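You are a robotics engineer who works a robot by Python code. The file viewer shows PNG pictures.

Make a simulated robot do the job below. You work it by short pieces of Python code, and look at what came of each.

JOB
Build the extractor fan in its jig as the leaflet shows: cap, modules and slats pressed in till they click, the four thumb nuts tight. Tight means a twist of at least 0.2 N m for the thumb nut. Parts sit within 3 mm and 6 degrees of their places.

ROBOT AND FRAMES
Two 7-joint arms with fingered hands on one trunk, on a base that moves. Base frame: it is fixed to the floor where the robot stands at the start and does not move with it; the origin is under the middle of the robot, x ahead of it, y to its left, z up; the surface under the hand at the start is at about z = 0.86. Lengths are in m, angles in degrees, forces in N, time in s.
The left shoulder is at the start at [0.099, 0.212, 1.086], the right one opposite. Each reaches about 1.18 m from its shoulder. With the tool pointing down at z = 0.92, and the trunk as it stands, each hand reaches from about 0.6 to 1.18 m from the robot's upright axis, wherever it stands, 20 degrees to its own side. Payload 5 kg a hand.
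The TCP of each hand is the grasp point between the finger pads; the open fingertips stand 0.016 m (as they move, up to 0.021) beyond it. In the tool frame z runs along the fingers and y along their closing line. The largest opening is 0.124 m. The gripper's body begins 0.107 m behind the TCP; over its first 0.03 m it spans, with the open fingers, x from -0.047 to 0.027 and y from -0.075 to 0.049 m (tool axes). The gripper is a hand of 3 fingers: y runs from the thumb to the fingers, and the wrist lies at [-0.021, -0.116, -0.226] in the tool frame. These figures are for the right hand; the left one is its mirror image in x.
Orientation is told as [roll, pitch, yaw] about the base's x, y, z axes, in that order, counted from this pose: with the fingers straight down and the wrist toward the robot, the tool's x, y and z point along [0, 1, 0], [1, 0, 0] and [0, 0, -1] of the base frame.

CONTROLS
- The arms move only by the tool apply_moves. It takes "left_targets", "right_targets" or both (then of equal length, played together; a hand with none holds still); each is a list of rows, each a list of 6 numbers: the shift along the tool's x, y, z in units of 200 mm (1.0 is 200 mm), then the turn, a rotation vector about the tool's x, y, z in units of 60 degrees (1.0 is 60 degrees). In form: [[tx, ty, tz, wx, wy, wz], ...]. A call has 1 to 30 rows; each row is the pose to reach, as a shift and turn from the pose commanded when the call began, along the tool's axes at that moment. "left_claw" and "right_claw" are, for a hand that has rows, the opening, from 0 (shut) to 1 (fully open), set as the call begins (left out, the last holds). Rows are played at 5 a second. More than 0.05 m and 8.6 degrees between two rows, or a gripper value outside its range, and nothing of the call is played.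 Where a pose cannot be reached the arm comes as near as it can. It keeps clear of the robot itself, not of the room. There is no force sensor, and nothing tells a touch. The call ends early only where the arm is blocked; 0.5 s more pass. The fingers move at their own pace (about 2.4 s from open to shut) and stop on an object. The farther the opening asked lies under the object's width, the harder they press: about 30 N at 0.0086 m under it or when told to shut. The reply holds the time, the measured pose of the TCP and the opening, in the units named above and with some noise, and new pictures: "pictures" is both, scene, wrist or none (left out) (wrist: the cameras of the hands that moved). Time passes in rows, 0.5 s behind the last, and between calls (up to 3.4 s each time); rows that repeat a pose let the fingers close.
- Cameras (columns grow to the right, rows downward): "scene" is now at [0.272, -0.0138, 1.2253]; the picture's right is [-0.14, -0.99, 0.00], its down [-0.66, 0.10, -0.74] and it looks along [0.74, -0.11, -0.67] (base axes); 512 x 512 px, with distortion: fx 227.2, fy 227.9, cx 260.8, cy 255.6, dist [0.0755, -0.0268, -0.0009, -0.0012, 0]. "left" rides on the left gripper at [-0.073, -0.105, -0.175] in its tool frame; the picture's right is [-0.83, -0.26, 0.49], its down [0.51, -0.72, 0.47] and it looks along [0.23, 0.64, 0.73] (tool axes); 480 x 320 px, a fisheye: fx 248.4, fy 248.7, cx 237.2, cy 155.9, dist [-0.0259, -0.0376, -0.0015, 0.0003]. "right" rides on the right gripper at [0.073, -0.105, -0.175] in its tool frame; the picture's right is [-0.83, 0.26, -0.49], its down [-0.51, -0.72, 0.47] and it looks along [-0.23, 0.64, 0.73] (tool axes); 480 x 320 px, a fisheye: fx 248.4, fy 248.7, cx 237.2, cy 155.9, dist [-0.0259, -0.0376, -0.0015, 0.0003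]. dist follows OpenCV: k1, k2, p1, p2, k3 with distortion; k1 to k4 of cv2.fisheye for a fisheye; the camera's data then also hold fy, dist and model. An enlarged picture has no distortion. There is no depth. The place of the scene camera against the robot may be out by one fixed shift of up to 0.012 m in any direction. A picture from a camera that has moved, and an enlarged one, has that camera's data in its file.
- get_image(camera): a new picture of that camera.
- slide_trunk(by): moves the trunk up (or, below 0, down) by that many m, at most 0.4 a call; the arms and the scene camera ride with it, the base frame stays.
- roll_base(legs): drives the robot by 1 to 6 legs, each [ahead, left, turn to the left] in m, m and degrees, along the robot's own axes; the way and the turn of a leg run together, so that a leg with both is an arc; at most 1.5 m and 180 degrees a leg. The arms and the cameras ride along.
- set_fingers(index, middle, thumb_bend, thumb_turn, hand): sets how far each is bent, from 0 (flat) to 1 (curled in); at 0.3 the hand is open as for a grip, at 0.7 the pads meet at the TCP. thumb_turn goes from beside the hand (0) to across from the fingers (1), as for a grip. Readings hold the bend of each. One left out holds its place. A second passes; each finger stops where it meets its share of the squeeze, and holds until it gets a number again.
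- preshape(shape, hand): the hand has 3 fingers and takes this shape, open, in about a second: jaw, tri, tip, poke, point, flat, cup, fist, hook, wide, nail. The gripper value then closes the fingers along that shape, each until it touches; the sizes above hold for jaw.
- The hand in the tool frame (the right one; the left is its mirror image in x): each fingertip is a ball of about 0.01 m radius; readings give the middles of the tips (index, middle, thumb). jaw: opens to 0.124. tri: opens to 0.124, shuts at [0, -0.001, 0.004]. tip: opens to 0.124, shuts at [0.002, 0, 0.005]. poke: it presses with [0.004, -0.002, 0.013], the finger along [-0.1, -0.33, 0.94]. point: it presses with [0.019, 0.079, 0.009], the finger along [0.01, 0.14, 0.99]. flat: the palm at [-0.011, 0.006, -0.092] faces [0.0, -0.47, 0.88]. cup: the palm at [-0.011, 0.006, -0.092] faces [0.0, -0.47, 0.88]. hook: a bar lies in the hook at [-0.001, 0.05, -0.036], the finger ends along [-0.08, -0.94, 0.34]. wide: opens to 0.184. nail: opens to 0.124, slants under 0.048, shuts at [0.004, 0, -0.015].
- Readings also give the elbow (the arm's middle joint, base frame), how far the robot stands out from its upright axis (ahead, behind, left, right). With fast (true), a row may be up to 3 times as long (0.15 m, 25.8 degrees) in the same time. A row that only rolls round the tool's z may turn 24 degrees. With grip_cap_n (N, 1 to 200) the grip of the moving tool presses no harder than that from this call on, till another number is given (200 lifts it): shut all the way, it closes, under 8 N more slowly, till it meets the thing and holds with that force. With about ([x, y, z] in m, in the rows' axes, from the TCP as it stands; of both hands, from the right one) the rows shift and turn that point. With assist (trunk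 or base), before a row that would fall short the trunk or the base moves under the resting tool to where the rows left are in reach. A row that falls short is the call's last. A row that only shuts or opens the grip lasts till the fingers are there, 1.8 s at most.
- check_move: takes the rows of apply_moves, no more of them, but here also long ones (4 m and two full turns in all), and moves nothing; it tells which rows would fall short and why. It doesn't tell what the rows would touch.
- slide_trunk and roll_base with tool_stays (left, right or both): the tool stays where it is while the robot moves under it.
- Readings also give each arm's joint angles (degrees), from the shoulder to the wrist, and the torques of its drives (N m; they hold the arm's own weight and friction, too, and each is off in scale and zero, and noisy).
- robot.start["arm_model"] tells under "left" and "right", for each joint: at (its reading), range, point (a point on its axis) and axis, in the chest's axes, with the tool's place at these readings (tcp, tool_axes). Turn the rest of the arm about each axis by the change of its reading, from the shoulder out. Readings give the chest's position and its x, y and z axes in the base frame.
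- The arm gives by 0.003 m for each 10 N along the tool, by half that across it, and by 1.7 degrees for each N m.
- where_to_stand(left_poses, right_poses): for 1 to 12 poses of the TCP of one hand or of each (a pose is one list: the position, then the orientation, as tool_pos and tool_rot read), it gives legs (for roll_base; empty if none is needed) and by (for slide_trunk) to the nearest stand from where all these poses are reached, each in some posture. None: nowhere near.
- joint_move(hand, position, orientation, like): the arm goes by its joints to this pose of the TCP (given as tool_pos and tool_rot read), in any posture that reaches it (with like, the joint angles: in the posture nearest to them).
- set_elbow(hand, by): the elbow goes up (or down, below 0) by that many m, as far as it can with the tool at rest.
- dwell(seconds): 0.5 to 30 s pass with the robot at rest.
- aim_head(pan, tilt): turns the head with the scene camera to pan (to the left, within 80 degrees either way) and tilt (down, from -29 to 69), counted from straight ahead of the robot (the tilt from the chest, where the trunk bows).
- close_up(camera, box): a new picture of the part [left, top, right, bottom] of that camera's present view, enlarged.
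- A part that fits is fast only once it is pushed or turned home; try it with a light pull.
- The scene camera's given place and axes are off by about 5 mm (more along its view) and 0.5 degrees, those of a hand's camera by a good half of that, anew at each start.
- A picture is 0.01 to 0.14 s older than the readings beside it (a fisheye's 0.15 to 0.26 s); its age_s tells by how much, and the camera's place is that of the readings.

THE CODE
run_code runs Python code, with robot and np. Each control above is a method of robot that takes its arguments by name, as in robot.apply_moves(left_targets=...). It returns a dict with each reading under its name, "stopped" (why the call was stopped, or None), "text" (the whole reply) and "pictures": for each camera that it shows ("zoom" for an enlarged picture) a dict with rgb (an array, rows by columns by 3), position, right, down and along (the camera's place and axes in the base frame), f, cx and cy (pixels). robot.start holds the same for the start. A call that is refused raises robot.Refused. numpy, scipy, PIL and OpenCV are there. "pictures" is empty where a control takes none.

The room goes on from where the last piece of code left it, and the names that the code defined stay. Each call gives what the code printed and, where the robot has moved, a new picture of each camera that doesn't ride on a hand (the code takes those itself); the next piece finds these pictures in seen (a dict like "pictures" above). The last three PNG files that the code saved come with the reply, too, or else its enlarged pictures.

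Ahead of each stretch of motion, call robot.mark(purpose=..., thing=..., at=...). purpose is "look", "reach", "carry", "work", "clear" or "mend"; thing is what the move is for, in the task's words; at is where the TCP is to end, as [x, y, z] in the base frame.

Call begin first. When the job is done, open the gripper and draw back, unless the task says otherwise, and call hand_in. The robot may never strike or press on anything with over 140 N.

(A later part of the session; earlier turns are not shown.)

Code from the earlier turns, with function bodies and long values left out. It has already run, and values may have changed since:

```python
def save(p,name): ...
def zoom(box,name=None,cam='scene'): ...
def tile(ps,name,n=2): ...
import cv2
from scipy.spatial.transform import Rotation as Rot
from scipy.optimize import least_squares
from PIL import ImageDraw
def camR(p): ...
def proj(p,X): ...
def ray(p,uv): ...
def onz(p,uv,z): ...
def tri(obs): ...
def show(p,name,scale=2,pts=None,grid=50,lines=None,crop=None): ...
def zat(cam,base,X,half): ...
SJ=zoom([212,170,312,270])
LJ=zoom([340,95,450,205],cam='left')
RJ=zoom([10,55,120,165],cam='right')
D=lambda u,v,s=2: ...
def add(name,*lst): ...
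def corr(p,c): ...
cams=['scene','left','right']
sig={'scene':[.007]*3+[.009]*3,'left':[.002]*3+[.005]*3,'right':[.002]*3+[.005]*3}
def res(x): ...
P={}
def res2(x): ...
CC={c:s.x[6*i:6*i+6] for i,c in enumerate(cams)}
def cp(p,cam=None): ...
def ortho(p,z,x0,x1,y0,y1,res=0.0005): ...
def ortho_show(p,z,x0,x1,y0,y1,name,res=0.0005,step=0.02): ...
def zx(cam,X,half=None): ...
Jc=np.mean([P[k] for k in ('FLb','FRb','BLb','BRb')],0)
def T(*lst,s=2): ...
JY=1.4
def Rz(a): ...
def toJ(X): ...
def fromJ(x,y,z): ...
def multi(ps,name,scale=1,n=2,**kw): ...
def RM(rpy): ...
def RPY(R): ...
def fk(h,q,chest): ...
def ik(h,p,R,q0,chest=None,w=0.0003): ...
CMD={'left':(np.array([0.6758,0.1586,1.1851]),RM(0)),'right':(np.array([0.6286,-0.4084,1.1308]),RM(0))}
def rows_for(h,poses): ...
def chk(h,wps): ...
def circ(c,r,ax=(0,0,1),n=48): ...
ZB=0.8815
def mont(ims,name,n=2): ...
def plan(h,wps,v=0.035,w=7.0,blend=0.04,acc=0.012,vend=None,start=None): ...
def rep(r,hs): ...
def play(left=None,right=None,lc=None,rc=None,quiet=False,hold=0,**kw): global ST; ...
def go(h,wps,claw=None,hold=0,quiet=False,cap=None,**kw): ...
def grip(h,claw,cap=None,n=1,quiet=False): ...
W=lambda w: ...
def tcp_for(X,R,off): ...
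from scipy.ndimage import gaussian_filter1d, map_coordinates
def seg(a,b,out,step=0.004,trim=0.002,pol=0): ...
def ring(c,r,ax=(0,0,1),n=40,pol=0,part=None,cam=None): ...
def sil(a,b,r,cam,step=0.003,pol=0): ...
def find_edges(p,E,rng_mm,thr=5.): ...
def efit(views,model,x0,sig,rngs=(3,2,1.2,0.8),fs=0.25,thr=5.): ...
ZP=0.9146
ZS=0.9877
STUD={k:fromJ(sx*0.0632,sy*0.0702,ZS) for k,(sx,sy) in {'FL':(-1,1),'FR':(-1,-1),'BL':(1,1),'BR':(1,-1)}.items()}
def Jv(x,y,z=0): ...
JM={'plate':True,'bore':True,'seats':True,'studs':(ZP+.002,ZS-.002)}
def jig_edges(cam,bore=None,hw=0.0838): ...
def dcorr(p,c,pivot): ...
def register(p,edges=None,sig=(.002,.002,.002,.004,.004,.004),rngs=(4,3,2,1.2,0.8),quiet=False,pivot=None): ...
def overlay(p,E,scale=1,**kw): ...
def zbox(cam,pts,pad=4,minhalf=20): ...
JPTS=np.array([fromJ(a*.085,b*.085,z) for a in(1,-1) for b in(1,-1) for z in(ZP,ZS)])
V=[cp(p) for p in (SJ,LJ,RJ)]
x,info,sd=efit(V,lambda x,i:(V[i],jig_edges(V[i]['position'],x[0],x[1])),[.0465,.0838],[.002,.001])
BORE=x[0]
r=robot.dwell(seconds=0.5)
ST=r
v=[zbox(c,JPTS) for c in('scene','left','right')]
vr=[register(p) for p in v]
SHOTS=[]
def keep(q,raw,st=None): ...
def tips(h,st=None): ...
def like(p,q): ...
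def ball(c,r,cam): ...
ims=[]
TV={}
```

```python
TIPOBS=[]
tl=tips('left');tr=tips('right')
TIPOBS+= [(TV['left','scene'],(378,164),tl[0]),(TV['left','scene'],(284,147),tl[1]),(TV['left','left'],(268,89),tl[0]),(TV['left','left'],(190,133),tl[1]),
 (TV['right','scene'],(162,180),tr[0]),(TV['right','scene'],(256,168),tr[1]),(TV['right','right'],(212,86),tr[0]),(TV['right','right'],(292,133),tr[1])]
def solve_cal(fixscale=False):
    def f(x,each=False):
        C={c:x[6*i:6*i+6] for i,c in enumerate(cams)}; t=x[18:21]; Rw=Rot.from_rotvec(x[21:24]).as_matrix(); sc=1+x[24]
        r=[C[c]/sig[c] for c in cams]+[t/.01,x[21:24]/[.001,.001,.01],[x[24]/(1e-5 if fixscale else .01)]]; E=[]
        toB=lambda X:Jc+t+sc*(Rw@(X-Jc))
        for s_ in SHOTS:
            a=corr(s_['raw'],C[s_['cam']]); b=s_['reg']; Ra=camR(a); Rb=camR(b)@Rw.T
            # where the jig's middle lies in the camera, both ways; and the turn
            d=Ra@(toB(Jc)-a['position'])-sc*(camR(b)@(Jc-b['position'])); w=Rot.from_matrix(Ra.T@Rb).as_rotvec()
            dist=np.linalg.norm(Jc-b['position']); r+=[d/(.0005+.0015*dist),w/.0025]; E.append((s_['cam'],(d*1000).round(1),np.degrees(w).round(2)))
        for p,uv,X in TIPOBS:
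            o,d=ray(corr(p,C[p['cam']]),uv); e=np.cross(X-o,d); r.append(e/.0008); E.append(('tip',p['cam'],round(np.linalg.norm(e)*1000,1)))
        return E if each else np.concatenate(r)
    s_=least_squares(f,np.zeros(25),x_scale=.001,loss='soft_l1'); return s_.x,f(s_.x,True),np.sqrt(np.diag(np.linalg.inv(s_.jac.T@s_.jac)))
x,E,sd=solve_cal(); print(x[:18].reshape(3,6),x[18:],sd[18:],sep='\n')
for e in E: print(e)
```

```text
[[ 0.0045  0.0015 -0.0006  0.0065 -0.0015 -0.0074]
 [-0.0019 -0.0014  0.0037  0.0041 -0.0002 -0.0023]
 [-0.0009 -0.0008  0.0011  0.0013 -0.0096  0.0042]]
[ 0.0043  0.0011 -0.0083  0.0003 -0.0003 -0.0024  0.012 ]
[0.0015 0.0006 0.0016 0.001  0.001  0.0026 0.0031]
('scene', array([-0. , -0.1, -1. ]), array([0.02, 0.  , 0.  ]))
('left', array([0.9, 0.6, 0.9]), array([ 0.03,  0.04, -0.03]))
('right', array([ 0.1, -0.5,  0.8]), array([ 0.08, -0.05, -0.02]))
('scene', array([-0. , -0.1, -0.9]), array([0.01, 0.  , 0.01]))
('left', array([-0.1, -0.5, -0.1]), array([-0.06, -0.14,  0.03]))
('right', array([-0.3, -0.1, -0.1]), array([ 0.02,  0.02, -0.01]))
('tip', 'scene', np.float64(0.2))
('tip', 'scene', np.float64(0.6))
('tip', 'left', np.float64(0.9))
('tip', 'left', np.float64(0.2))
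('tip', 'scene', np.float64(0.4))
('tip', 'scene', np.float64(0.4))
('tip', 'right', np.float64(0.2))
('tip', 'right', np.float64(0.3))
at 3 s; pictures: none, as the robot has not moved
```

```python
DIM=dict(hw=0.084,sx=0.0632,sy=0.0702,sh=ZS-ZP,bore=BORE,zb=ZP-ZB)
def apply_cal(x):
    global Jc,JY,ZP,ZS,ZB,BORE,STUD,JPTS
    for i,c in enumerate(cams): CC[c]=x[6*i:6*i+6].copy()
    t=x[18:21]; Rw=Rot.from_rotvec([0,0,x[23]]).as_matrix(); sc=1+x[24]; J0=Jc.copy()
    toB=lambda X:J0+t+sc*(Rw@(X-J0))
    for k in P: P[k]=toB(P[k])
    for s_ in SHOTS:
        b=s_['reg']; b['position']=toB(b['position'])
        for k in('right','down','along'): b[k]=Rw@b[k]
    for k in DIM: DIM[k]*=sc
    Jc=toB(J0); JY+=np.degrees(x[23]); ZP=Jc[2]; ZS=ZP+DIM['sh']; ZB=ZP-DIM['zb']; BORE=DIM['bore']
    STUD={k:fromJ(a*DIM['sx'],b*DIM['sy'],ZS) for k,(a,b) in {'FL':(-1,1),'FR':(-1,-1),'BL':(1,1),'BR':(1,-1)}.items()}
    JPTS=np.array([fromJ(a*.085,b*.085,z) for a in(1,-1) for b in(1,-1) for z in(ZP,ZS)])
    print('Jc',Jc,'JY',round(JY,2),'ZB',round(ZB,4),{k:round(v,4) for k,v in DIM.items()})
apply_cal(x)
_je=jig_edges
def jig_edges(cam): return _je(cam,BORE,DIM['hw'])
vr=[register(p) for p in v]
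print({k:P[k] for k in('mA','mB','mC','mS','mBb','imp','cap','floorBR','seatBLt')})
ML=zbox('left',[P['mS'],P['mBb'],P['mA'],P['mC']],pad=12); MI=zbox('right',[P['imp']],minhalf=35)
def box_edges(c,R,hx,hy,hz,cam,rnd=0.0005,step=.003,trim=.003,which='all'):
    """edges of a box (middle c, axes R) that the camera sees; silhouette edges only with which='sil'"""
    c=np.array(c,float); h=np.array([hx,hy,hz]); cl=R.T@(np.array(cam)-c); E=[]
    for a in range(3):
        i,j=(a+1)%3,(a+2)%3
        for si in(1,-1):
            for sj in(1,-1):
                vi=si*cl[i]>h[i]; vj=sj*cl[j]>h[j]
                if not(vi or vj) or (which=='sil' and vi and vj): continue
                p=np.zeros(3); p[i]=si*(h[i]-rnd*.6); p[j]=sj*(h[j]-rnd*.6); d=np.zeros(3); d[a]=h[a]; o=np.zeros(3); o[i]=si;o[j]=sj
                E.append(seg(c+R@(p-d),c+R@(p+d),R@o/1.414,step,min(trim,h[a]*.5)))
    return np.vstack(E)
def wire(c,R,hx,hy,hz):
    c=np.array(c); k=lambda a,b,d:c+R@np.array([a*hx,b*hy,d*hz]); q=[(1,1),(1,-1),(-1,-1),(-1,1),(1,1)]
    return [[k(a,b,1) for a,b in q],[k(a,b,-1) for a,b in q]]+[[k(a,b,1),k(a,b,-1)] for a,b in q[:4]]
mc=(P['mA']+P['mC'])/2; mot=np.array([*((mc+P['mS'])/2)[:2],ZB+0.0285]); print(mot)
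mont([show(like(ML,vr[1]),None,1,lines=wire(mot-[0,0,.01425],Rz(-25.9),.0175,.0175,.01425),pts=[P['mS']]),show(like(MI,vr[2]),None,1,lines=[circ(P['imp'],.0152),circ(P['imp'],.0035)])],'a.png')
```

```text
Jc [ 0.7673 -0.0907  0.9063] JY 1.26 ZB 0.8728 {'hw': np.float64(0.085), 'sx': np.float64(0.064), 'sy': np.float64(0.071), 'sh': np.float64(0.074), 'bore': np.float64(0.0477), 'zb': np.float64(0.0335)}
reg scene [-1.1  0.2  1. ] [-0.03  0.02  0.  ] [(234, 270, 0.09)] [0.26 0.05 0.18]
reg left [ 0.1 -0.2  0.5] [-0.01  0.15 -0.02] [(232, 270, 0.09)] [0.15 0.15 0.23]
reg right [-0.4 -0.1  0.6] [-0.1   0.07  0.02] [(186, 270, 0.15)] [0.13 0.17 0.32]
{'mA': array([0.6968, 0.1538, 0.9017]), 'mB': array([0.6815, 0.1225, 0.9013]), 'mC': array([0.7125, 0.1074, 0.9012]), 'mS': array([0.705 , 0.1308, 0.939 ]), 'mBb': array([0.6816, 0.123 , 0.8734]), 'imp': array([ 0.7524, -0.3296,  0.898 ]), 'cap': array([ 0.9223, -0.1181,  0.8883]), 'floorBR': array([ 0.7852, -0.1086,  0.8766]), 'seatBLt': array([ 0.7885, -0.0725,  0.8864])}
[0.7048 0.1307 0.9013]
at 3 s; pictures: a.png
```

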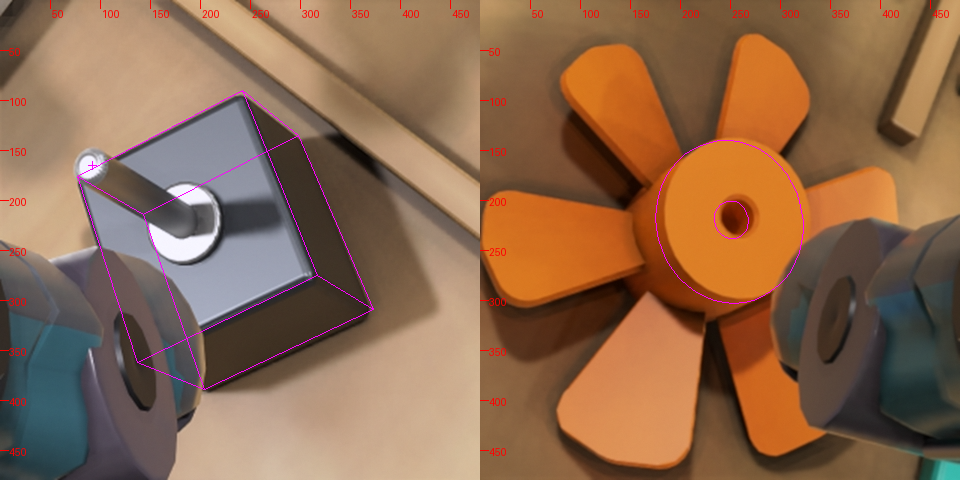

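```python
def meas(h,st=None):
    st=st or ST; return np.array(st[h+'_tool_pos']),RM(st[h+'_tool_rot'])
OFF={h:meas(h)[0]-CMD[h][0] for h in CMD}
def upd(h,k=1.0):
    OFF[h]=OFF[h]*(1-k)+k*(meas(h)[0]-CMD[h][0]); return OFF[h]
def goa(h,wps,**kw):
    """waypoints are where the TCP is really to be; the arm's steady offset is taken off"""
    return go(h,[(np.array(w[0],float)-OFF[h],)+tuple(w[1:]) for w in wps],**kw)
g=tcp_for([*mot[:2],0.9008],-25.9,[0.0037,-0.0003,0])
robot.mark(purpose='reach',thing='motor',at=list(g))
goa('left',[(g+[0,0,.04],-25.9),(g,-25.9)],v=.025)
print(g,meas('left')[0]-g)
a=zbox('scene',[mot],minhalf=30);b=zbox('left',[mot],minhalf=60)
mont([show(cp(p),None,1,lines=wire(mot-[0,0,.01425],Rz(-25.9),.0175,.0175,.01425)+[ball(t,.01,cp(p)['position']) for t in tips('left')]) for p in(a,b)],'a.png')
```

```text
left pos [0.7056 0.1265 0.8987] rot [0.0, 0.0, -25.6] err mm [-0.4 -0.8  0.1] deg [0.  0.  0.3] w 0.0512 tips [[-0.0076, 0.0362, 0.0057], [0.0149, 0.0352, 0.0048], [0.0004, -0.0363, 0.0039]]
   q [104.2, 50.9, -58.5, 121.4, 62.1, -80.0, 38.4] tq [32.34, 8.88, 13.49, 4.02, -0.59, 0.87, 0.66]
t 4.8 stopped None chest [0.0833, 0.0003, 1.0989]
[0.7034 0.1273 0.9008] [ 0.0022 -0.0008 -0.0021]
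at 5 s; pictures: scene, a.png
```

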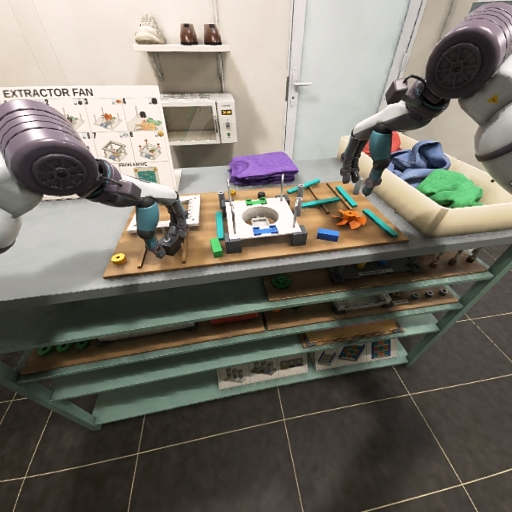

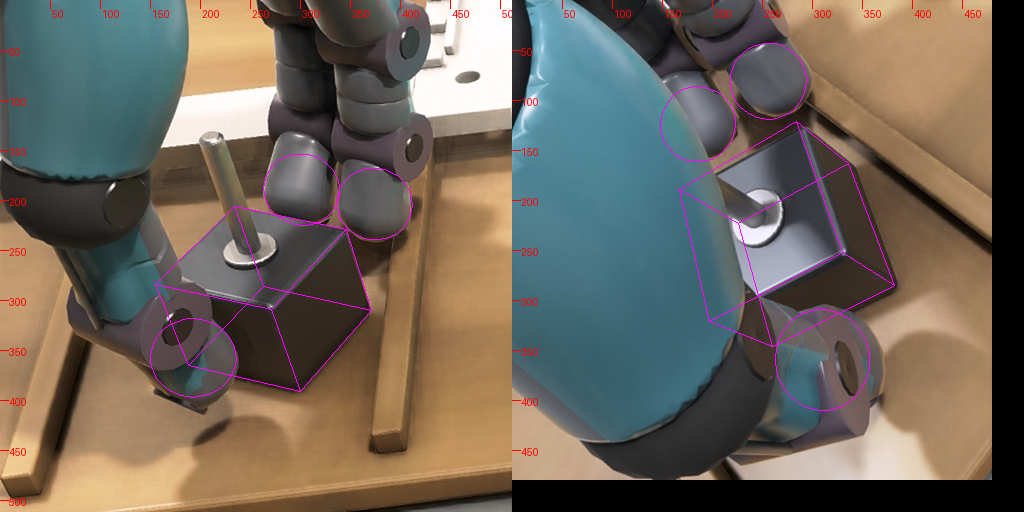

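```python
upd('left')
play(left=[(g-OFF['left'],RM(-26.1))]*4,lc=W(0.024),grip_cap_n=15)
print('motor in tool',meas('left')[1].T@(mot-meas('left')[0]))
a=zbox('scene',[mot],minhalf=30);b=zbox('left',[mot],minhalf=60)
mont([show(cp(p),None,1,lines=wire(mot-[0,0,.01425],Rz(-25.9),.0175,.0175,.01425)+[ball(t,.01,cp(p)['position']) for t in tips('left')]) for p in(a,b)],'a.png')
```

```text
left pos [0.7031 0.1267 0.9004] rot [0.0, -0.1, -26.2] err mm [-0.8 -1.4 -0.3] deg [-0.  -0.1 -0.1] w 0.031 tips [[-0.0084, 0.025, 0.0047], [0.0162, 0.025, 0.005], [0.0001, -0.0263, 0.0044]]
   q [104.2, 51.0, -58.3, 121.7, 62.5, -80.0, 37.9] tq [31.75, 8.88, 12.8, 3.75, -0.5, 0.8, 0.72]
t 6.1 stopped None chest [0.0833, 0.0003, 1.0989]
motor in tool [ 0.0044 -0.0003 -0.0009]
at 6 s; pictures: scene, a.png
```

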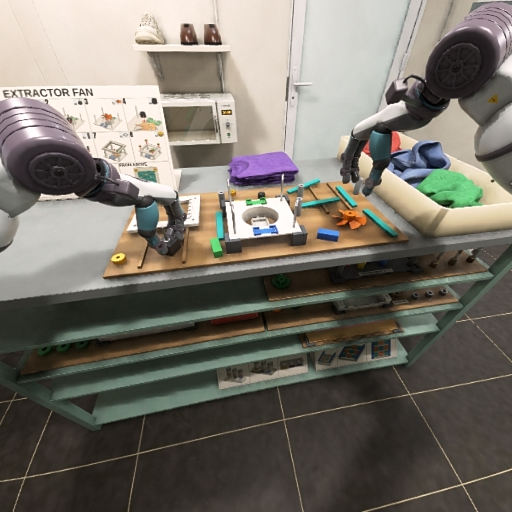

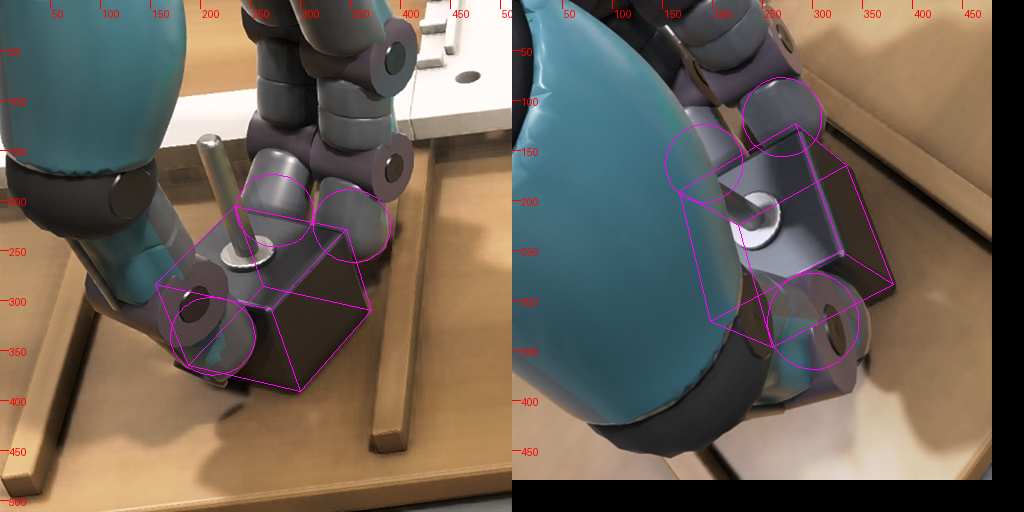

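```python
OFF['left']=np.array([-0.0005,-0.001,0.])
moff=np.array([0.0046,-0.0006,-0.0009])
h1=tcp_for([*Jc[:2],0.895+.0285],JY,moff); p0=CMD['left'][0]
robot.mark(purpose='carry',thing='motor',at=list(h1-[0,0,.018]))
wp=[([p0[0],p0[1],1.02],-22),([h1[0],h1[1],1.035],JY),(h1,JY,.022)]
print(chk('left',wp and [(w[0],w[1]) for w in wp]))
goa('left',wp,blend=.05)
def look(pts,cams_=('scene','left','right'),half=None):
    out=[]
    for c in cams_:
        j=zbox(c,JPTS); q=register(j); keep(q,j)
        z=zbox(c,pts,pad=6,minhalf=half or 22); out.append(like(z,q))
    return out
mo=meas('left')[0]+meas('left')[1]@moff
V=look([mo+[0,0,.04],mo-[0,0,.04],mo+[.03,.03,0],mo-[.03,.03,0]])
mont([show(p,None,1,lines=wire(mo-[0,0,.01425],Rz(JY),.0175,.0175,.01425)+[circ(Jc,BORE)],pts=[mo+[0,0,.0377]]) for p in V],'a.png')
```

```text
every row is in reach
left fingertips at the last pose, as now bent (base frame): [[0.793, -0.105, 0.918], [0.792, -0.08, 0.918], [0.742, -0.097, 0.919]]
left pos [ 0.7676 -0.0951  0.9215] rot [-0.1, -0.2, 1.2] err mm [-0.9 -0.8 -1.1] deg [-0.1 -0.2 -0.1] w 0.0289 tips [[-0.0092, 0.0239, 0.0049], [0.0162, 0.025, 0.005], [0.0001, -0.0263, 0.0044]]
   q [118.9, 20.3, -74.2, 103.9, 49.1, -97.5, 76.1] tq [42.14, 1.89, 15.43, 2.82, -1.23, 0.35, 0.65]
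t 9.7 stopped None chest [0.0836, 0.0002, 1.0988]
reg scene [-1.1  0.2  1. ] [-0.06  0.05  0.01] [(224, 270, 0.08)] [0.25 0.05 0.17]
reg left [-0.2  0.5  0.6] [-0.02 -0.15  0.09] [(169, 270, 0.07)] [0.09 0.06 0.18]
reg right [-0.2  0.3  0.1] [-0.03 -0.03  0.02] [(120, 270, 0.2)] [0.14 0.2  0.38]
at 10 s; pictures: scene, a.png
```

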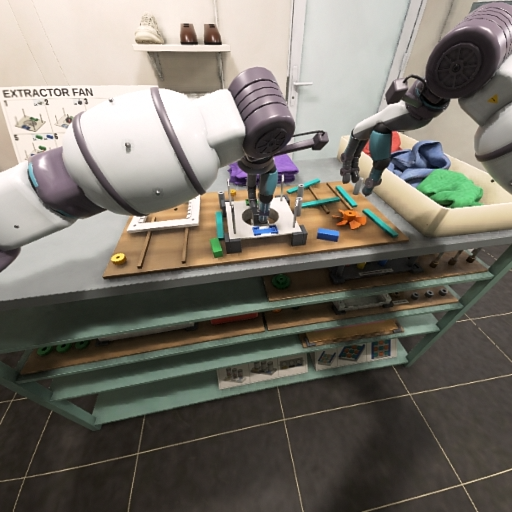

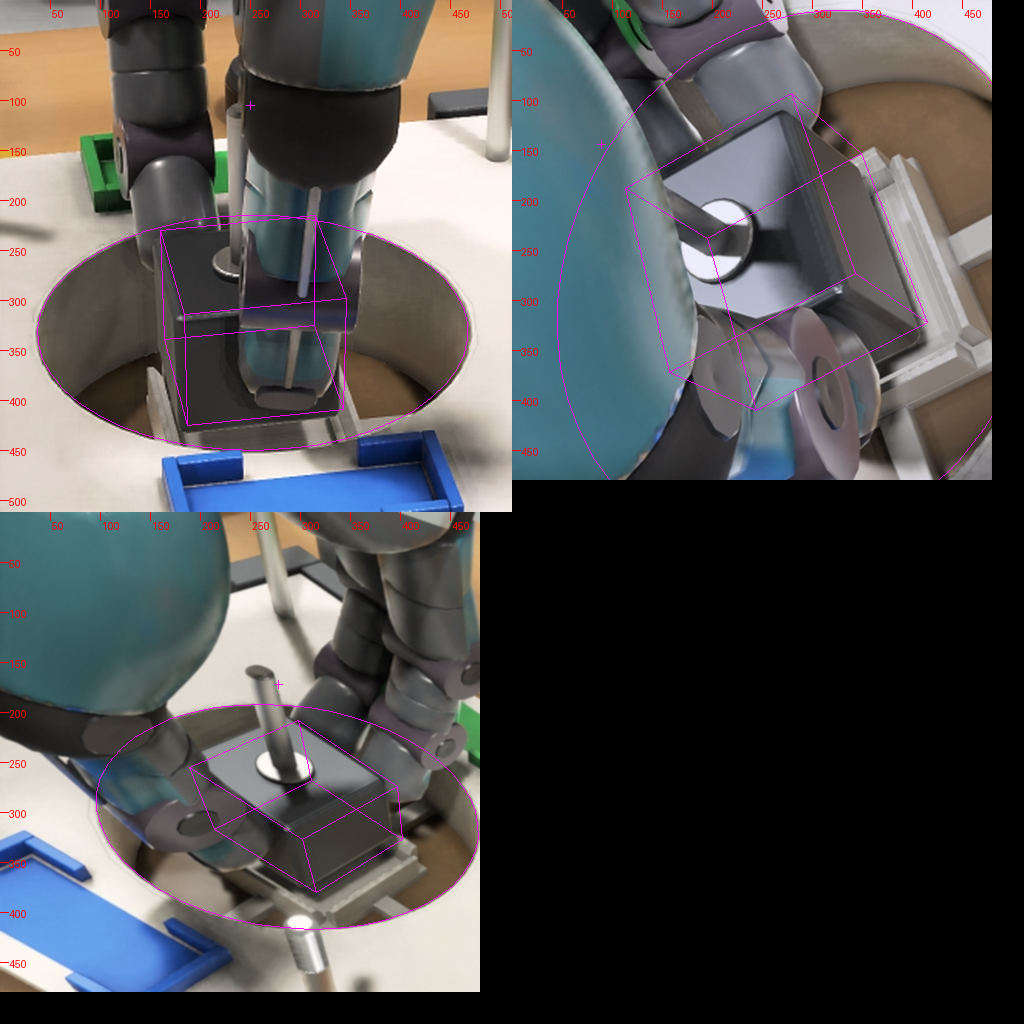

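```python
def motor_edges(c,R,cam):
    return np.vstack([box_edges(c-R[:,2]*.01425,R,.0175,.0175,.01425,cam,rnd=.001),sil(c+R[:,2]*.004,c+R[:,2]*.036,.003,cam,step=.002),ring(c+R[:,2]*.001,.0072,R[:,2],n=20)])
Rv=lambda w:Rot.from_rotvec(w).as_matrix()
m0=mo+[-.002,.002,0]
x,info,sd=efit(V,lambda x,i:(V[i],motor_edges(m0+x[:3],Rv(x[3:])@Rz(JY),V[i]['position'])),np.zeros(6),[.003]*3+[.04]*3)
mt=m0+x[:3]; mR=Rv(x[3:])@Rz(JY); print(mt,np.degrees(x[3:]),info,sd,'bottom',toJ(mt-mR[:,2]*.0285))
mont([overlay(p,motor_edges(mt,mR,p['position'])) for p in V],'a.png')
```

```text
Traceback (most recent call last):
  File "code29", line 6, in <module>
    x,info,sd=efit(V,lambda x,i:(V[i],motor_edges(m0+x[:3],Rv(x[3:])@Rz(JY),V[i]['position'])),np.zeros(6),[.003]*3+[.04]*3)
              ~~~~^^^^^^^^^^^^^^^^^^^^^^^^^^^^^^^^^^^^^^^^^^^^^^^^^^^^^^^^^^^^^^^^^^^^^^^^^^^^^^^^^^^^^^^^^^^^^^^^^^^^^^^^^^
  File "code21", line 56, in efit
    s=least_squares(f,(x-x0)/sig,max_nfev=25); x=x0+s.x*sig
  File "code21", line 52, in f
    p,E=model(x,i); r.append((((proj(p,E[:,:3])-u)*n).sum(1)*m)[w>0])
                                ~~~~~~~~~~~~~~~^~
ValueError: operands could not be broadcast together with shapes (143,2) (145,2)
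at 10 s; pictures: none, as the robot has not moved
```

```python
def xf(E,c,R): return np.c_[E[:,:3]@R.T+c,E[:,3:6]@R.T,E[:,6:9]@R.T,E[:,9]]
def hand_mask(p,E,hands,st=None,margin=.001):
    """drop samples hidden behind the fingertips (rough capsules)"""
    keep_=np.ones(len(E),bool); o=np.array(p['position'])
    for h in hands:
        pos,R=meas(h,st); tp=np.array((st or ST)[h+'_fingertips'])
        for k,t in enumerate(tp):
            sg=-1 if k==2 else 1
            for (dy,dz,r) in((0,0,.0105),(.004,-.009,.011),(.009,-.019,.013),(.014,-.03,.013),(.02,-.042,.015),(.024,-.055,.016)):
                c=pos+R@(t+[0,sg*dy,dz]); d=E[:,:3]-o; L=np.linalg.norm(d,axis=1); d=d/L[:,None]; s=d@(c-o)
                keep_&=~((np.linalg.norm(np.cross(c-o,d),axis=1)<r+margin)&(s<L+.002))
    return E[keep_]
def fit_pose(views,local,c0,R0_,sp=.003,sr=.04,rngs=(3,2,1.5,1.0,.7),hands=(),thr=4.,fs=.25):
    c0=np.array(c0,float); sig_=np.r_[np.ones(3)*sp,np.ones(3)*sr]; y=np.zeros(6)
    pose=lambda y:(c0+y[:3]*sig_[:3],Rv(y[3:]*sig_[3:])@R0_)
    for rg in rngs:
        c,R=pose(y); Fd=[]
        for p in views:
            E=xf(local(R.T@(np.array(p['position'])-c)),c,R); E=hand_mask(p,E,hands)
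            if len(E)==0: Fd.append(None); continue
            u,n,w,m=find_edges(p,E,rg,thr); k=w>0; Fd.append(((E[k,:3]-c)@R,u[k],n[k],m[k],len(E)))
        def f(y,each=False):
            c,R=pose(y); r=[((proj(p,F[0]@R.T+c)-F[1])*F[2]).sum(1)*F[3] if F is not None and len(F[0]) else np.zeros(0) for p,F in zip(views,Fd)]
            if each: return r
            r=np.concatenate(r); cc=max(fs,rg/4)
            return np.r_[np.sign(r)*np.sqrt(np.log1p((r/cc)**2))*cc/fs*0.6,y]
        s_=least_squares(f,y,max_nfev=25); y=s_.x
    r=f(y,True); c,R=pose(y); sd=np.sqrt(np.diag(np.linalg.inv(s_.jac.T@s_.jac)))*sig_
    print('fit',c,'shift mm',((c-c0)*1000).round(1),'xyz deg',Rot.from_matrix(R).as_euler('xyz',degrees=True).round(1),[(int((np.abs(a)<.4).sum()),F[4] if F else 0) for a,F in zip(r,Fd)],'sd',(sd[:3]*1000).round(2),np.degrees(sd[3:]).round(1))
    return c,R
def shown(views,local,c,R,name='a.png',hands=(),n=3,scale=1):
    mont([overlay(p,hand_mask(p,xf(local(R.T@(np.array(p['position'])-c)),c,R),hands),scale,grid=0) for p in views],name,n=n)
I3=np.eye(3)
motor_l=lambda cam:motor_edges(np.zeros(3),I3,cam)
mt,mR=fit_pose(V,motor_l,m0,Rz(JY),hands=['left']); print('bottom',toJ(mt-mR[:,2]*.0285))
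shown(V,motor_l,mt,mR,hands=['left'])
```

```text
fit [ 0.7658 -0.0879  0.9215] shift mm [ 0.9  0.6 -0.9] xyz deg [ 0.4 -2.7  0.5] [(45, 87), (36, 109), (47, 114)] sd [0.11 0.07 0.2 ] [0.2 0.3 0.3]
bottom [-0.0001  0.003   0.893 ]
at 10 s; pictures: a.png
```

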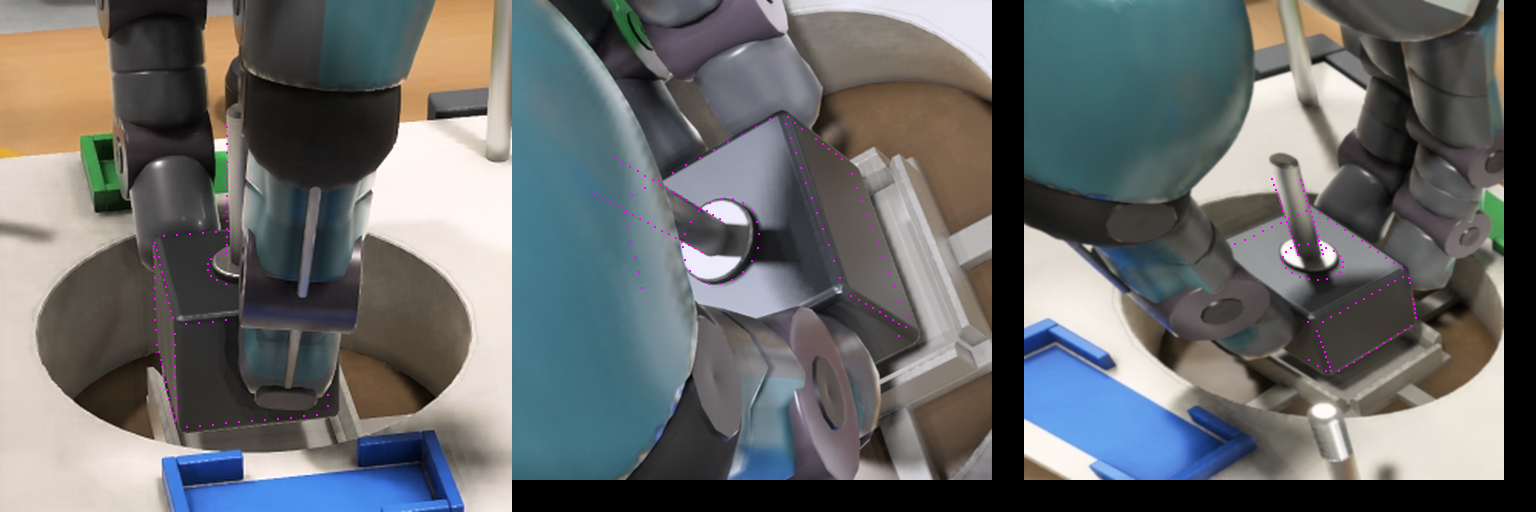

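```python
def TT(*lst):
    X,e=tri(list(lst)); print(X,'jig',(toJ(X)*1000).round(1),'res',(e*1000).round(1)); return X
TT((V[0],(238,108)),(V[2],(260,160)))
TT((V[1],(203,240)),(V[2],(285,254)),(V[0],(238,264)))
TT((V[1],(326,289)),(V[2],(286,316)))
TT((V[1],(272,110)),(V[2],(384,268)))
TT((V[0],(177,319)),(V[2],(190,247)))
show(V[2],'a.png',2);show(V[1],'b.png',2)
```

```text
[ 0.7653 -0.0872  0.9614] jig [ -1.9   3.6 961.4] res [0.7 0.7]
[ 0.7658 -0.0871  0.9239] jig [ -1.4   3.7 923.9] res [0.5 0.9 0.5]
[ 0.7467 -0.1067  0.9279] jig [-21.  -15.5 927.9] res [0.5 0.5]
[ 0.7805 -0.1067  0.9266] jig [ 12.9 -16.3 926.6] res [0.7 0.7]
[ 0.751  -0.0713  0.9213] jig [-15.9  19.8 921.3] res [1.2 1.2]
at 10 s; pictures: a.png, b.png
```

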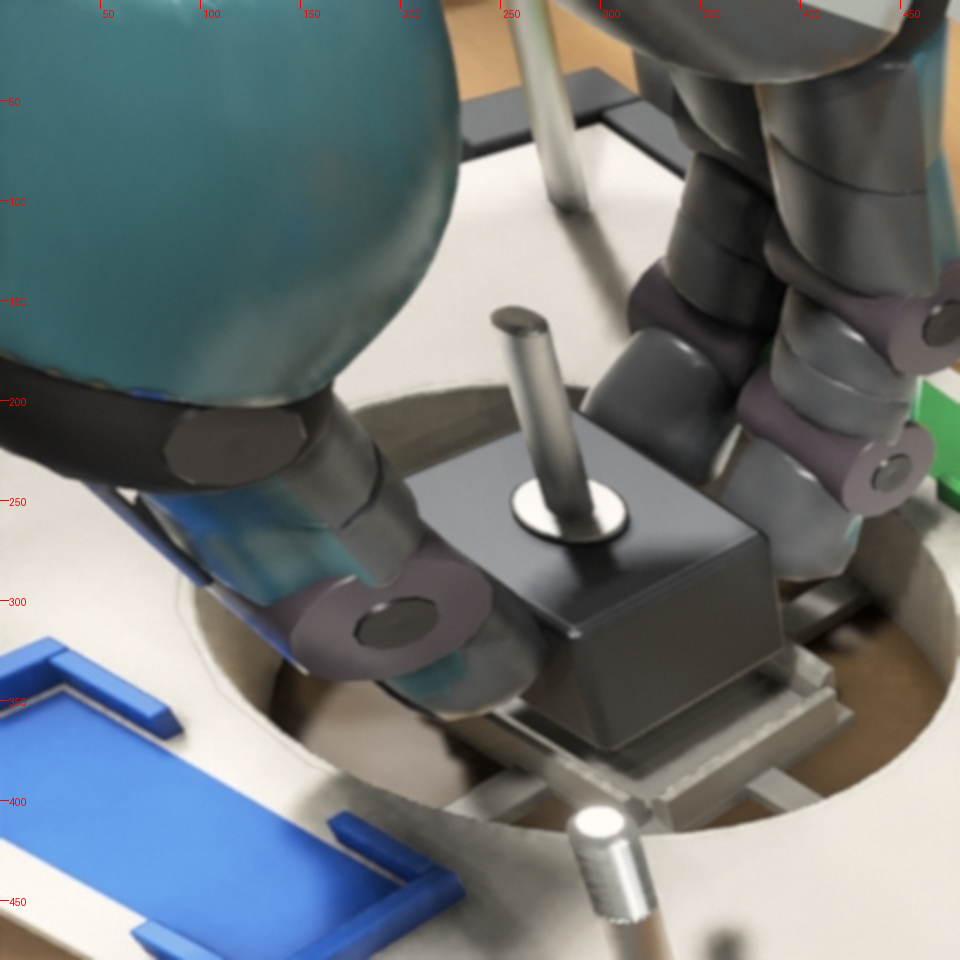

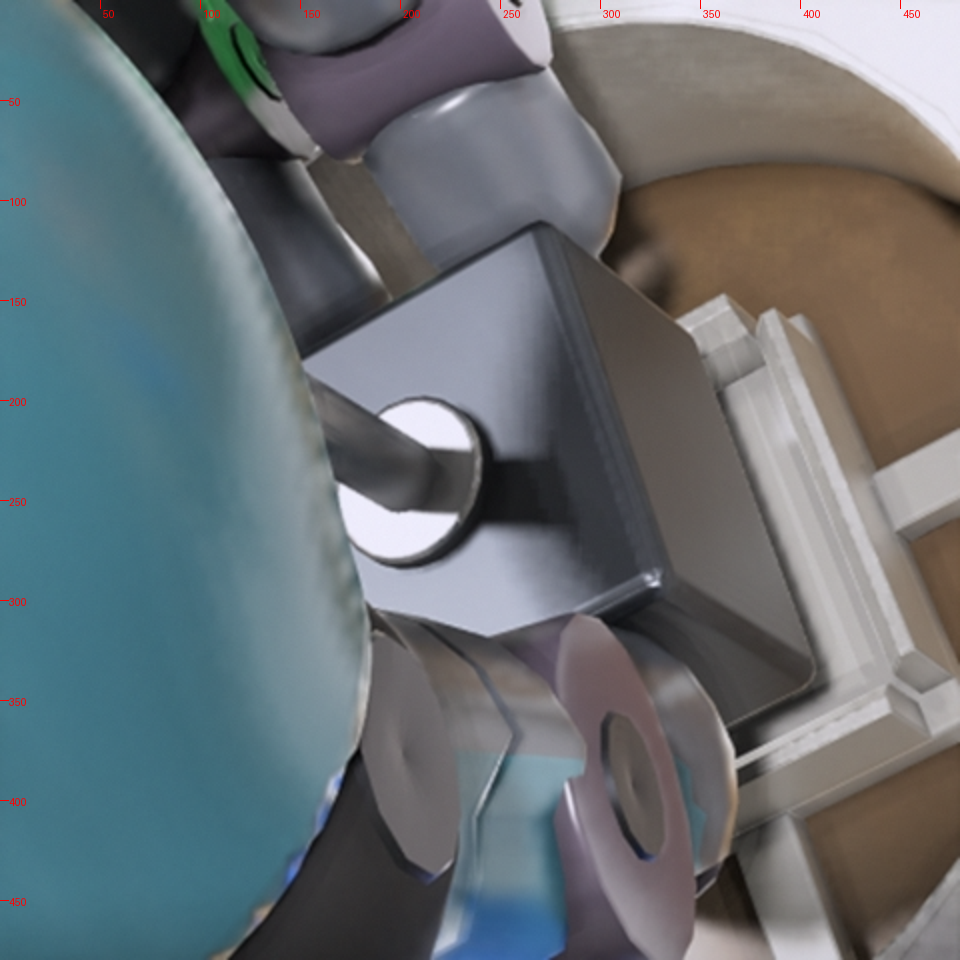

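```python
p0=CMD['left'][0]; d=Jv(.001,-.003)
go('left',[(p0+d+[0,0,-.003],JY+.3),(p0+d+[0,0,-.017],JY+.3)],v=.006,blend=.002)
mo=mt+meas('left')[0]-np.array([0.7676,-0.0951,0.9215]); print(toJ(mo))
V=look([mo+[0,0,.04],mo-[0,0,.03],mo+[.03,.03,0],mo-[.03,.03,0]])
mont([show(p,None,1,lines=wire(fromJ(0,0,.877+.01425),Rz(JY),.0175,.0175,.01425),pts=[fromJ(0,0,.877+.066)]) for p in V],'a.png',n=3)
```

```text
left pos [ 0.7686 -0.0975  0.9086] rot [0.0, -0.6, 1.8] err mm [-1.  -0.2  3. ] deg [ 0.  -0.6  0.2] w 0.0294 tips [[-0.0092, 0.0239, 0.0049], [0.0162, 0.025, 0.005], [-0.0001, -0.0259, 0.0027]]
   q [117.9, 19.8, -74.9, 103.7, 47.6, -97.3, 76.9] tq [38.98, 0.7, 12.8, 3.93, -0.28, 0.55, 0.8]
t 10.8 stopped None chest [0.0831, 0.0006, 1.0989]
[-0.0005  0.0004  0.9086]
reg scene [-0.6  0.7  1. ] [-0.06  0.07  0.01] [(226, 270, 0.08)] [0.25 0.05 0.17]
reg left [-1.1  2.4  0.2] [-0.2  -0.04  0.17] [(162, 270, 0.07)] [0.09 0.06 0.18]
reg right [-0.1  0.4 -0. ] [ 0.08  0.   -0.02] [(101, 270, 0.17)] [0.15 0.18 0.32]
at 11 s; pictures: scene, a.png
```

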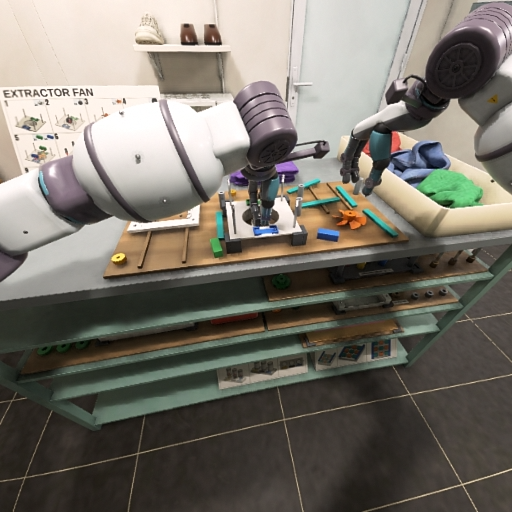

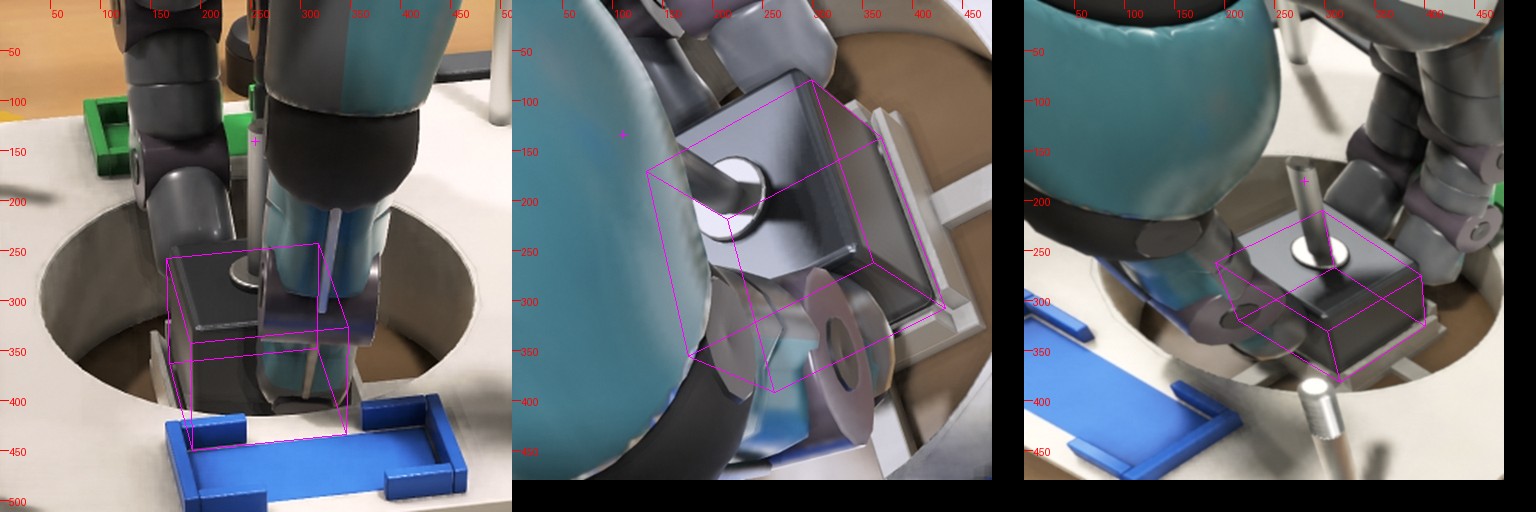

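```python
show(V[2],'a.png',2);show(V[1],'b.png',2);show(V[0],'c.png',2)
```

```text
at 11 s; pictures: a.png, b.png, c.png
```

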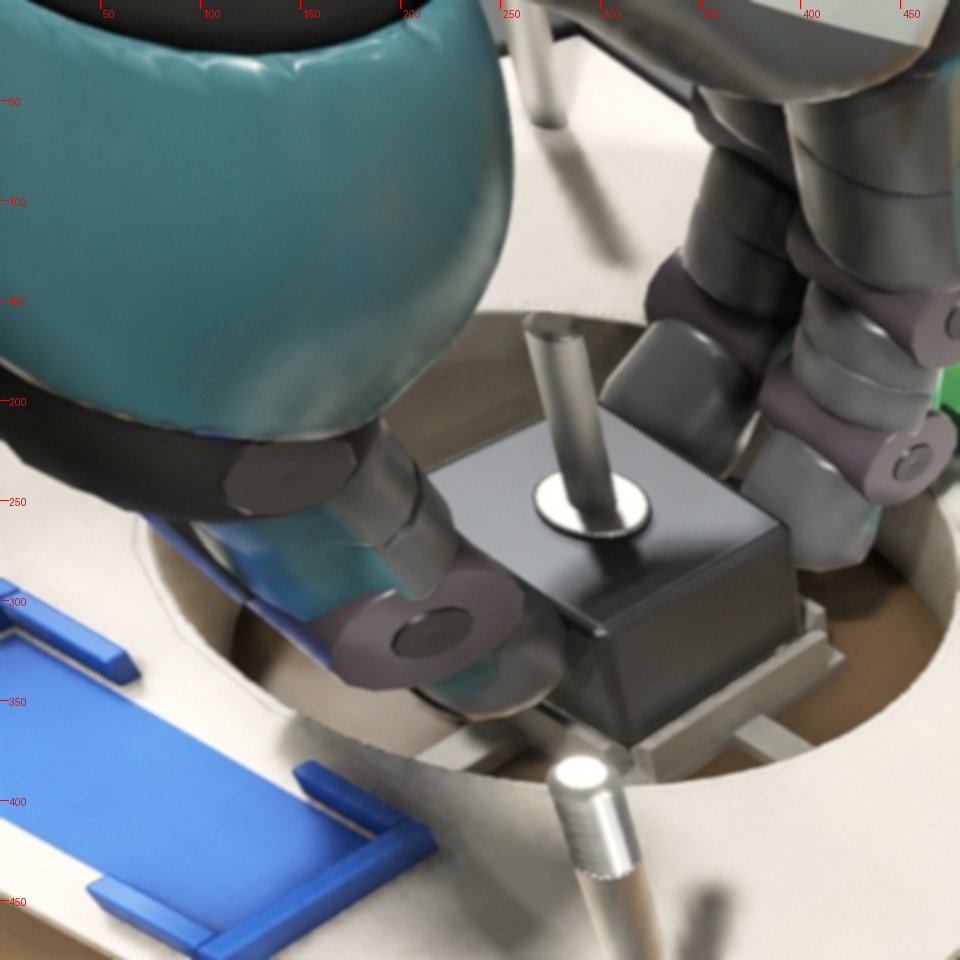

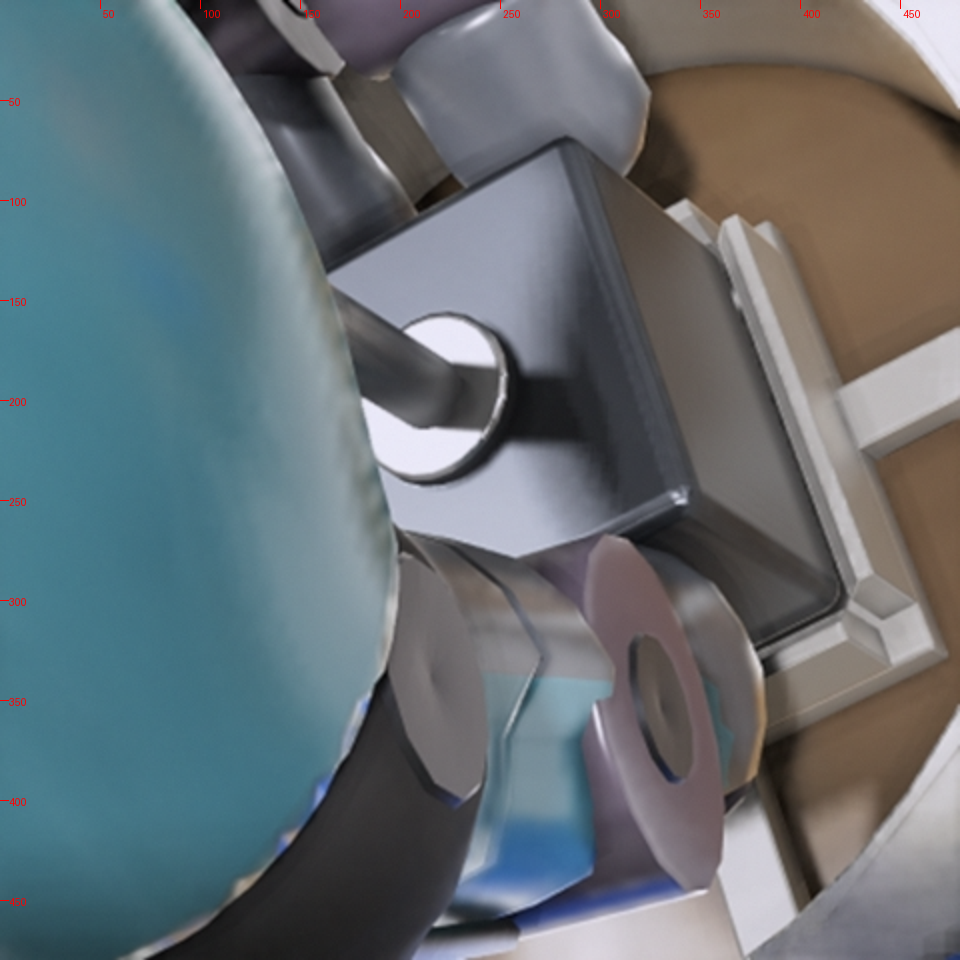

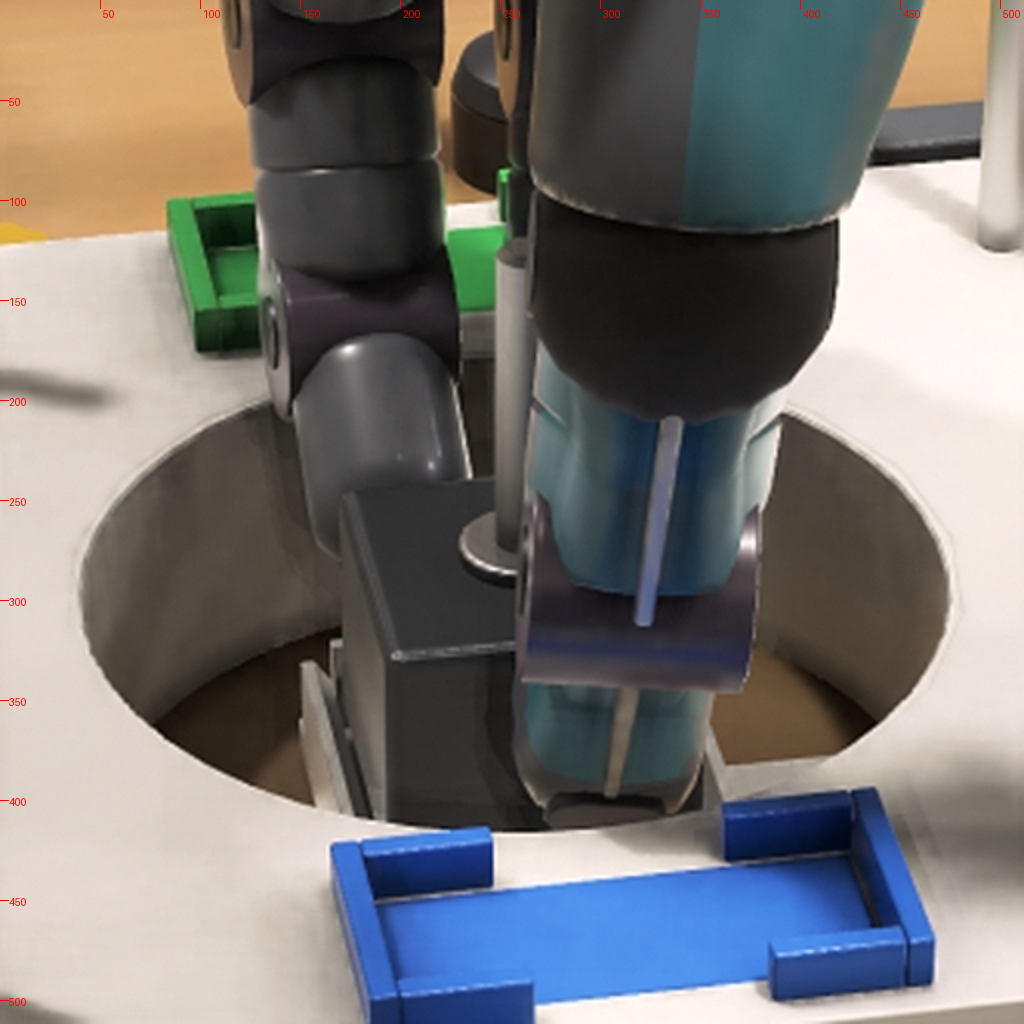

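```python
TT((V[0],D(520,251)),(V[2],D(553,326)))
TT((V[1],D(435,397)),(V[2],D(591,503)),(V[0],D(517,542)))
x=TT((V[1],D(682,497)),(V[2],D(600,632)))
for z in (.9052,.9075,.909,.910):
    print(z,[ (toJ(onz(p,D(*uv),z))*1000).round(1)[:2] for p,uv in((V[0],(394,657)),(V[0],(343,493)),(V[1],(682,497)),(V[1],(568,138)),(V[2],(600,632)),(V[2],(785,525)))])
for z in (.877,.880,.882):
    print(z,(toJ(onz(V[1],D(843,606),z))*1000).round(1))
print(toJ(onz(V[1],D(948,654),.8766))*1000,toJ(onz(V[1],D(740,215),.8864))*1000,toJ(onz(V[1],D(872,575),.8864))*1000)
```

```text
[ 0.7672 -0.0909  0.9483] jig [ -0.2  -0.1 948.3] res [1.4 1.4]
[ 0.7674 -0.0905  0.9123] jig [  0.1   0.2 912.3] res [0.5 1.  1.2]
[ 0.7498 -0.109   0.9141] jig [-17.9 -17.9 914.1] res [0.1 0.1]
0.9052 [array([-11.3,  15.1]), array([22.9, 15.6]), array([-13.7, -14.8]), array([ 21.2, -15.4]), array([-13.6, -12.5]), array([ 21. , -12.6])]
0.9075 [array([-14.8,  15.6]), array([19.2, 16.1]), array([-14.8, -15.6]), array([ 19.7, -16.2]), array([-14.7, -13.9]), array([ 19.6, -14. ])]
0.909 [array([-17. ,  15.9]), array([16.8, 16.4]), array([-15.6, -16.2]), array([ 18.6, -16.7]), array([-15.4, -14.8]), array([ 18.6, -14.9])]
0.91 [array([-18.5,  16.1]), array([15.2, 16.7]), array([-16.1, -16.5]), array([ 18., -17.]), array([-15.9, -15.4]), array([ 18. , -15.5])]
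0.877 [-15.7 -15.9 877. ]
0.88 [-16.9 -16.7 880. ]
0.882 [-17.7 -17.3 882. ]
[-23.1883 -22.8755 876.6   ] [ 17.5494 -22.2635 886.4   ] [-18.2976 -21.8616 886.4   ]
at 11 s; pictures: none, as the robot has not moved
```

```python
pos,R=meas('left')
K=TT((V[1],D(661,708)),(V[2],D(432,632))); print('tool',R.T@(K-pos))
for y in(-.012,-.016,-.02):
    o,d=ray(V[2],D(432,632)); X=o+d*(Jc[1]+y-o[1])/d[1]; print('right',(toJ(X)*1000).round(1),R.T@(X-pos))
    o,d=ray(V[1],D(661,708)); X=o+d*(Jc[1]+y-o[1])/d[1]; print('left',(toJ(X)*1000).round(1),R.T@(X-pos))
print([(toJ(t)*1000).round(1) for t in tips('left')])
for x in(-.04,-.045,-.05):
    for uv in((518,683),(745,688),(545,800),(665,800)):
        o,d=ray(V[0],D(*uv)); X=o+d*(Jc[0]+x-o[0])/d[0]; print((toJ(X)*1000).round(1),end=' ')
    print()
z=like(zbox('right',[fromJ(-.035,-.005,.91)],minhalf=14),V[2]); show(z,'a.png',2,lines=[circ(Jc,BORE)])
```

```text
[ 0.7279 -0.1106  0.9341] jig [-39.9 -19.  934.1] res [0.2 0.2]
tool [-0.0118 -0.0409 -0.026 ]
right [-34.8 -11.2 922.4] [-0.0041 -0.0358 -0.0141]
left [-31.8 -11.3 914.1] [-0.0042 -0.033  -0.0058]
right [-37.3 -15.2 928.4] [-0.008  -0.0383 -0.0202]
left [-36.  -15.2 924.2] [-0.0081 -0.0371 -0.016 ]
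right [-39.8 -19.1 934.4] [-0.0119 -0.0408 -0.0262]
left [-40.2 -19.1 934.4] [-0.0119 -0.0412 -0.0262]
[array([ 25.2, -15.8, 904. ]), array([ 26. ,   9.6, 903.9]), array([-24.7,  -7.2, 905.6])]
[-39.9   6.3 919.5] [-40.4 -17.7 916.4] [-39.9   3.4 904.5] [-40.2  -9.5 903.1] 
[-44.9   7.1 922.8] [-45.4 -16.6 919.8] [-44.9   4.3 908. ] [-45.2  -8.4 906.6] 
[-49.8   8.  926.2] [-50.4 -15.5 923.2] [-49.9   5.2 911.5] [-50.2  -7.4 910.2]
at 11 s; pictures: a.png
```

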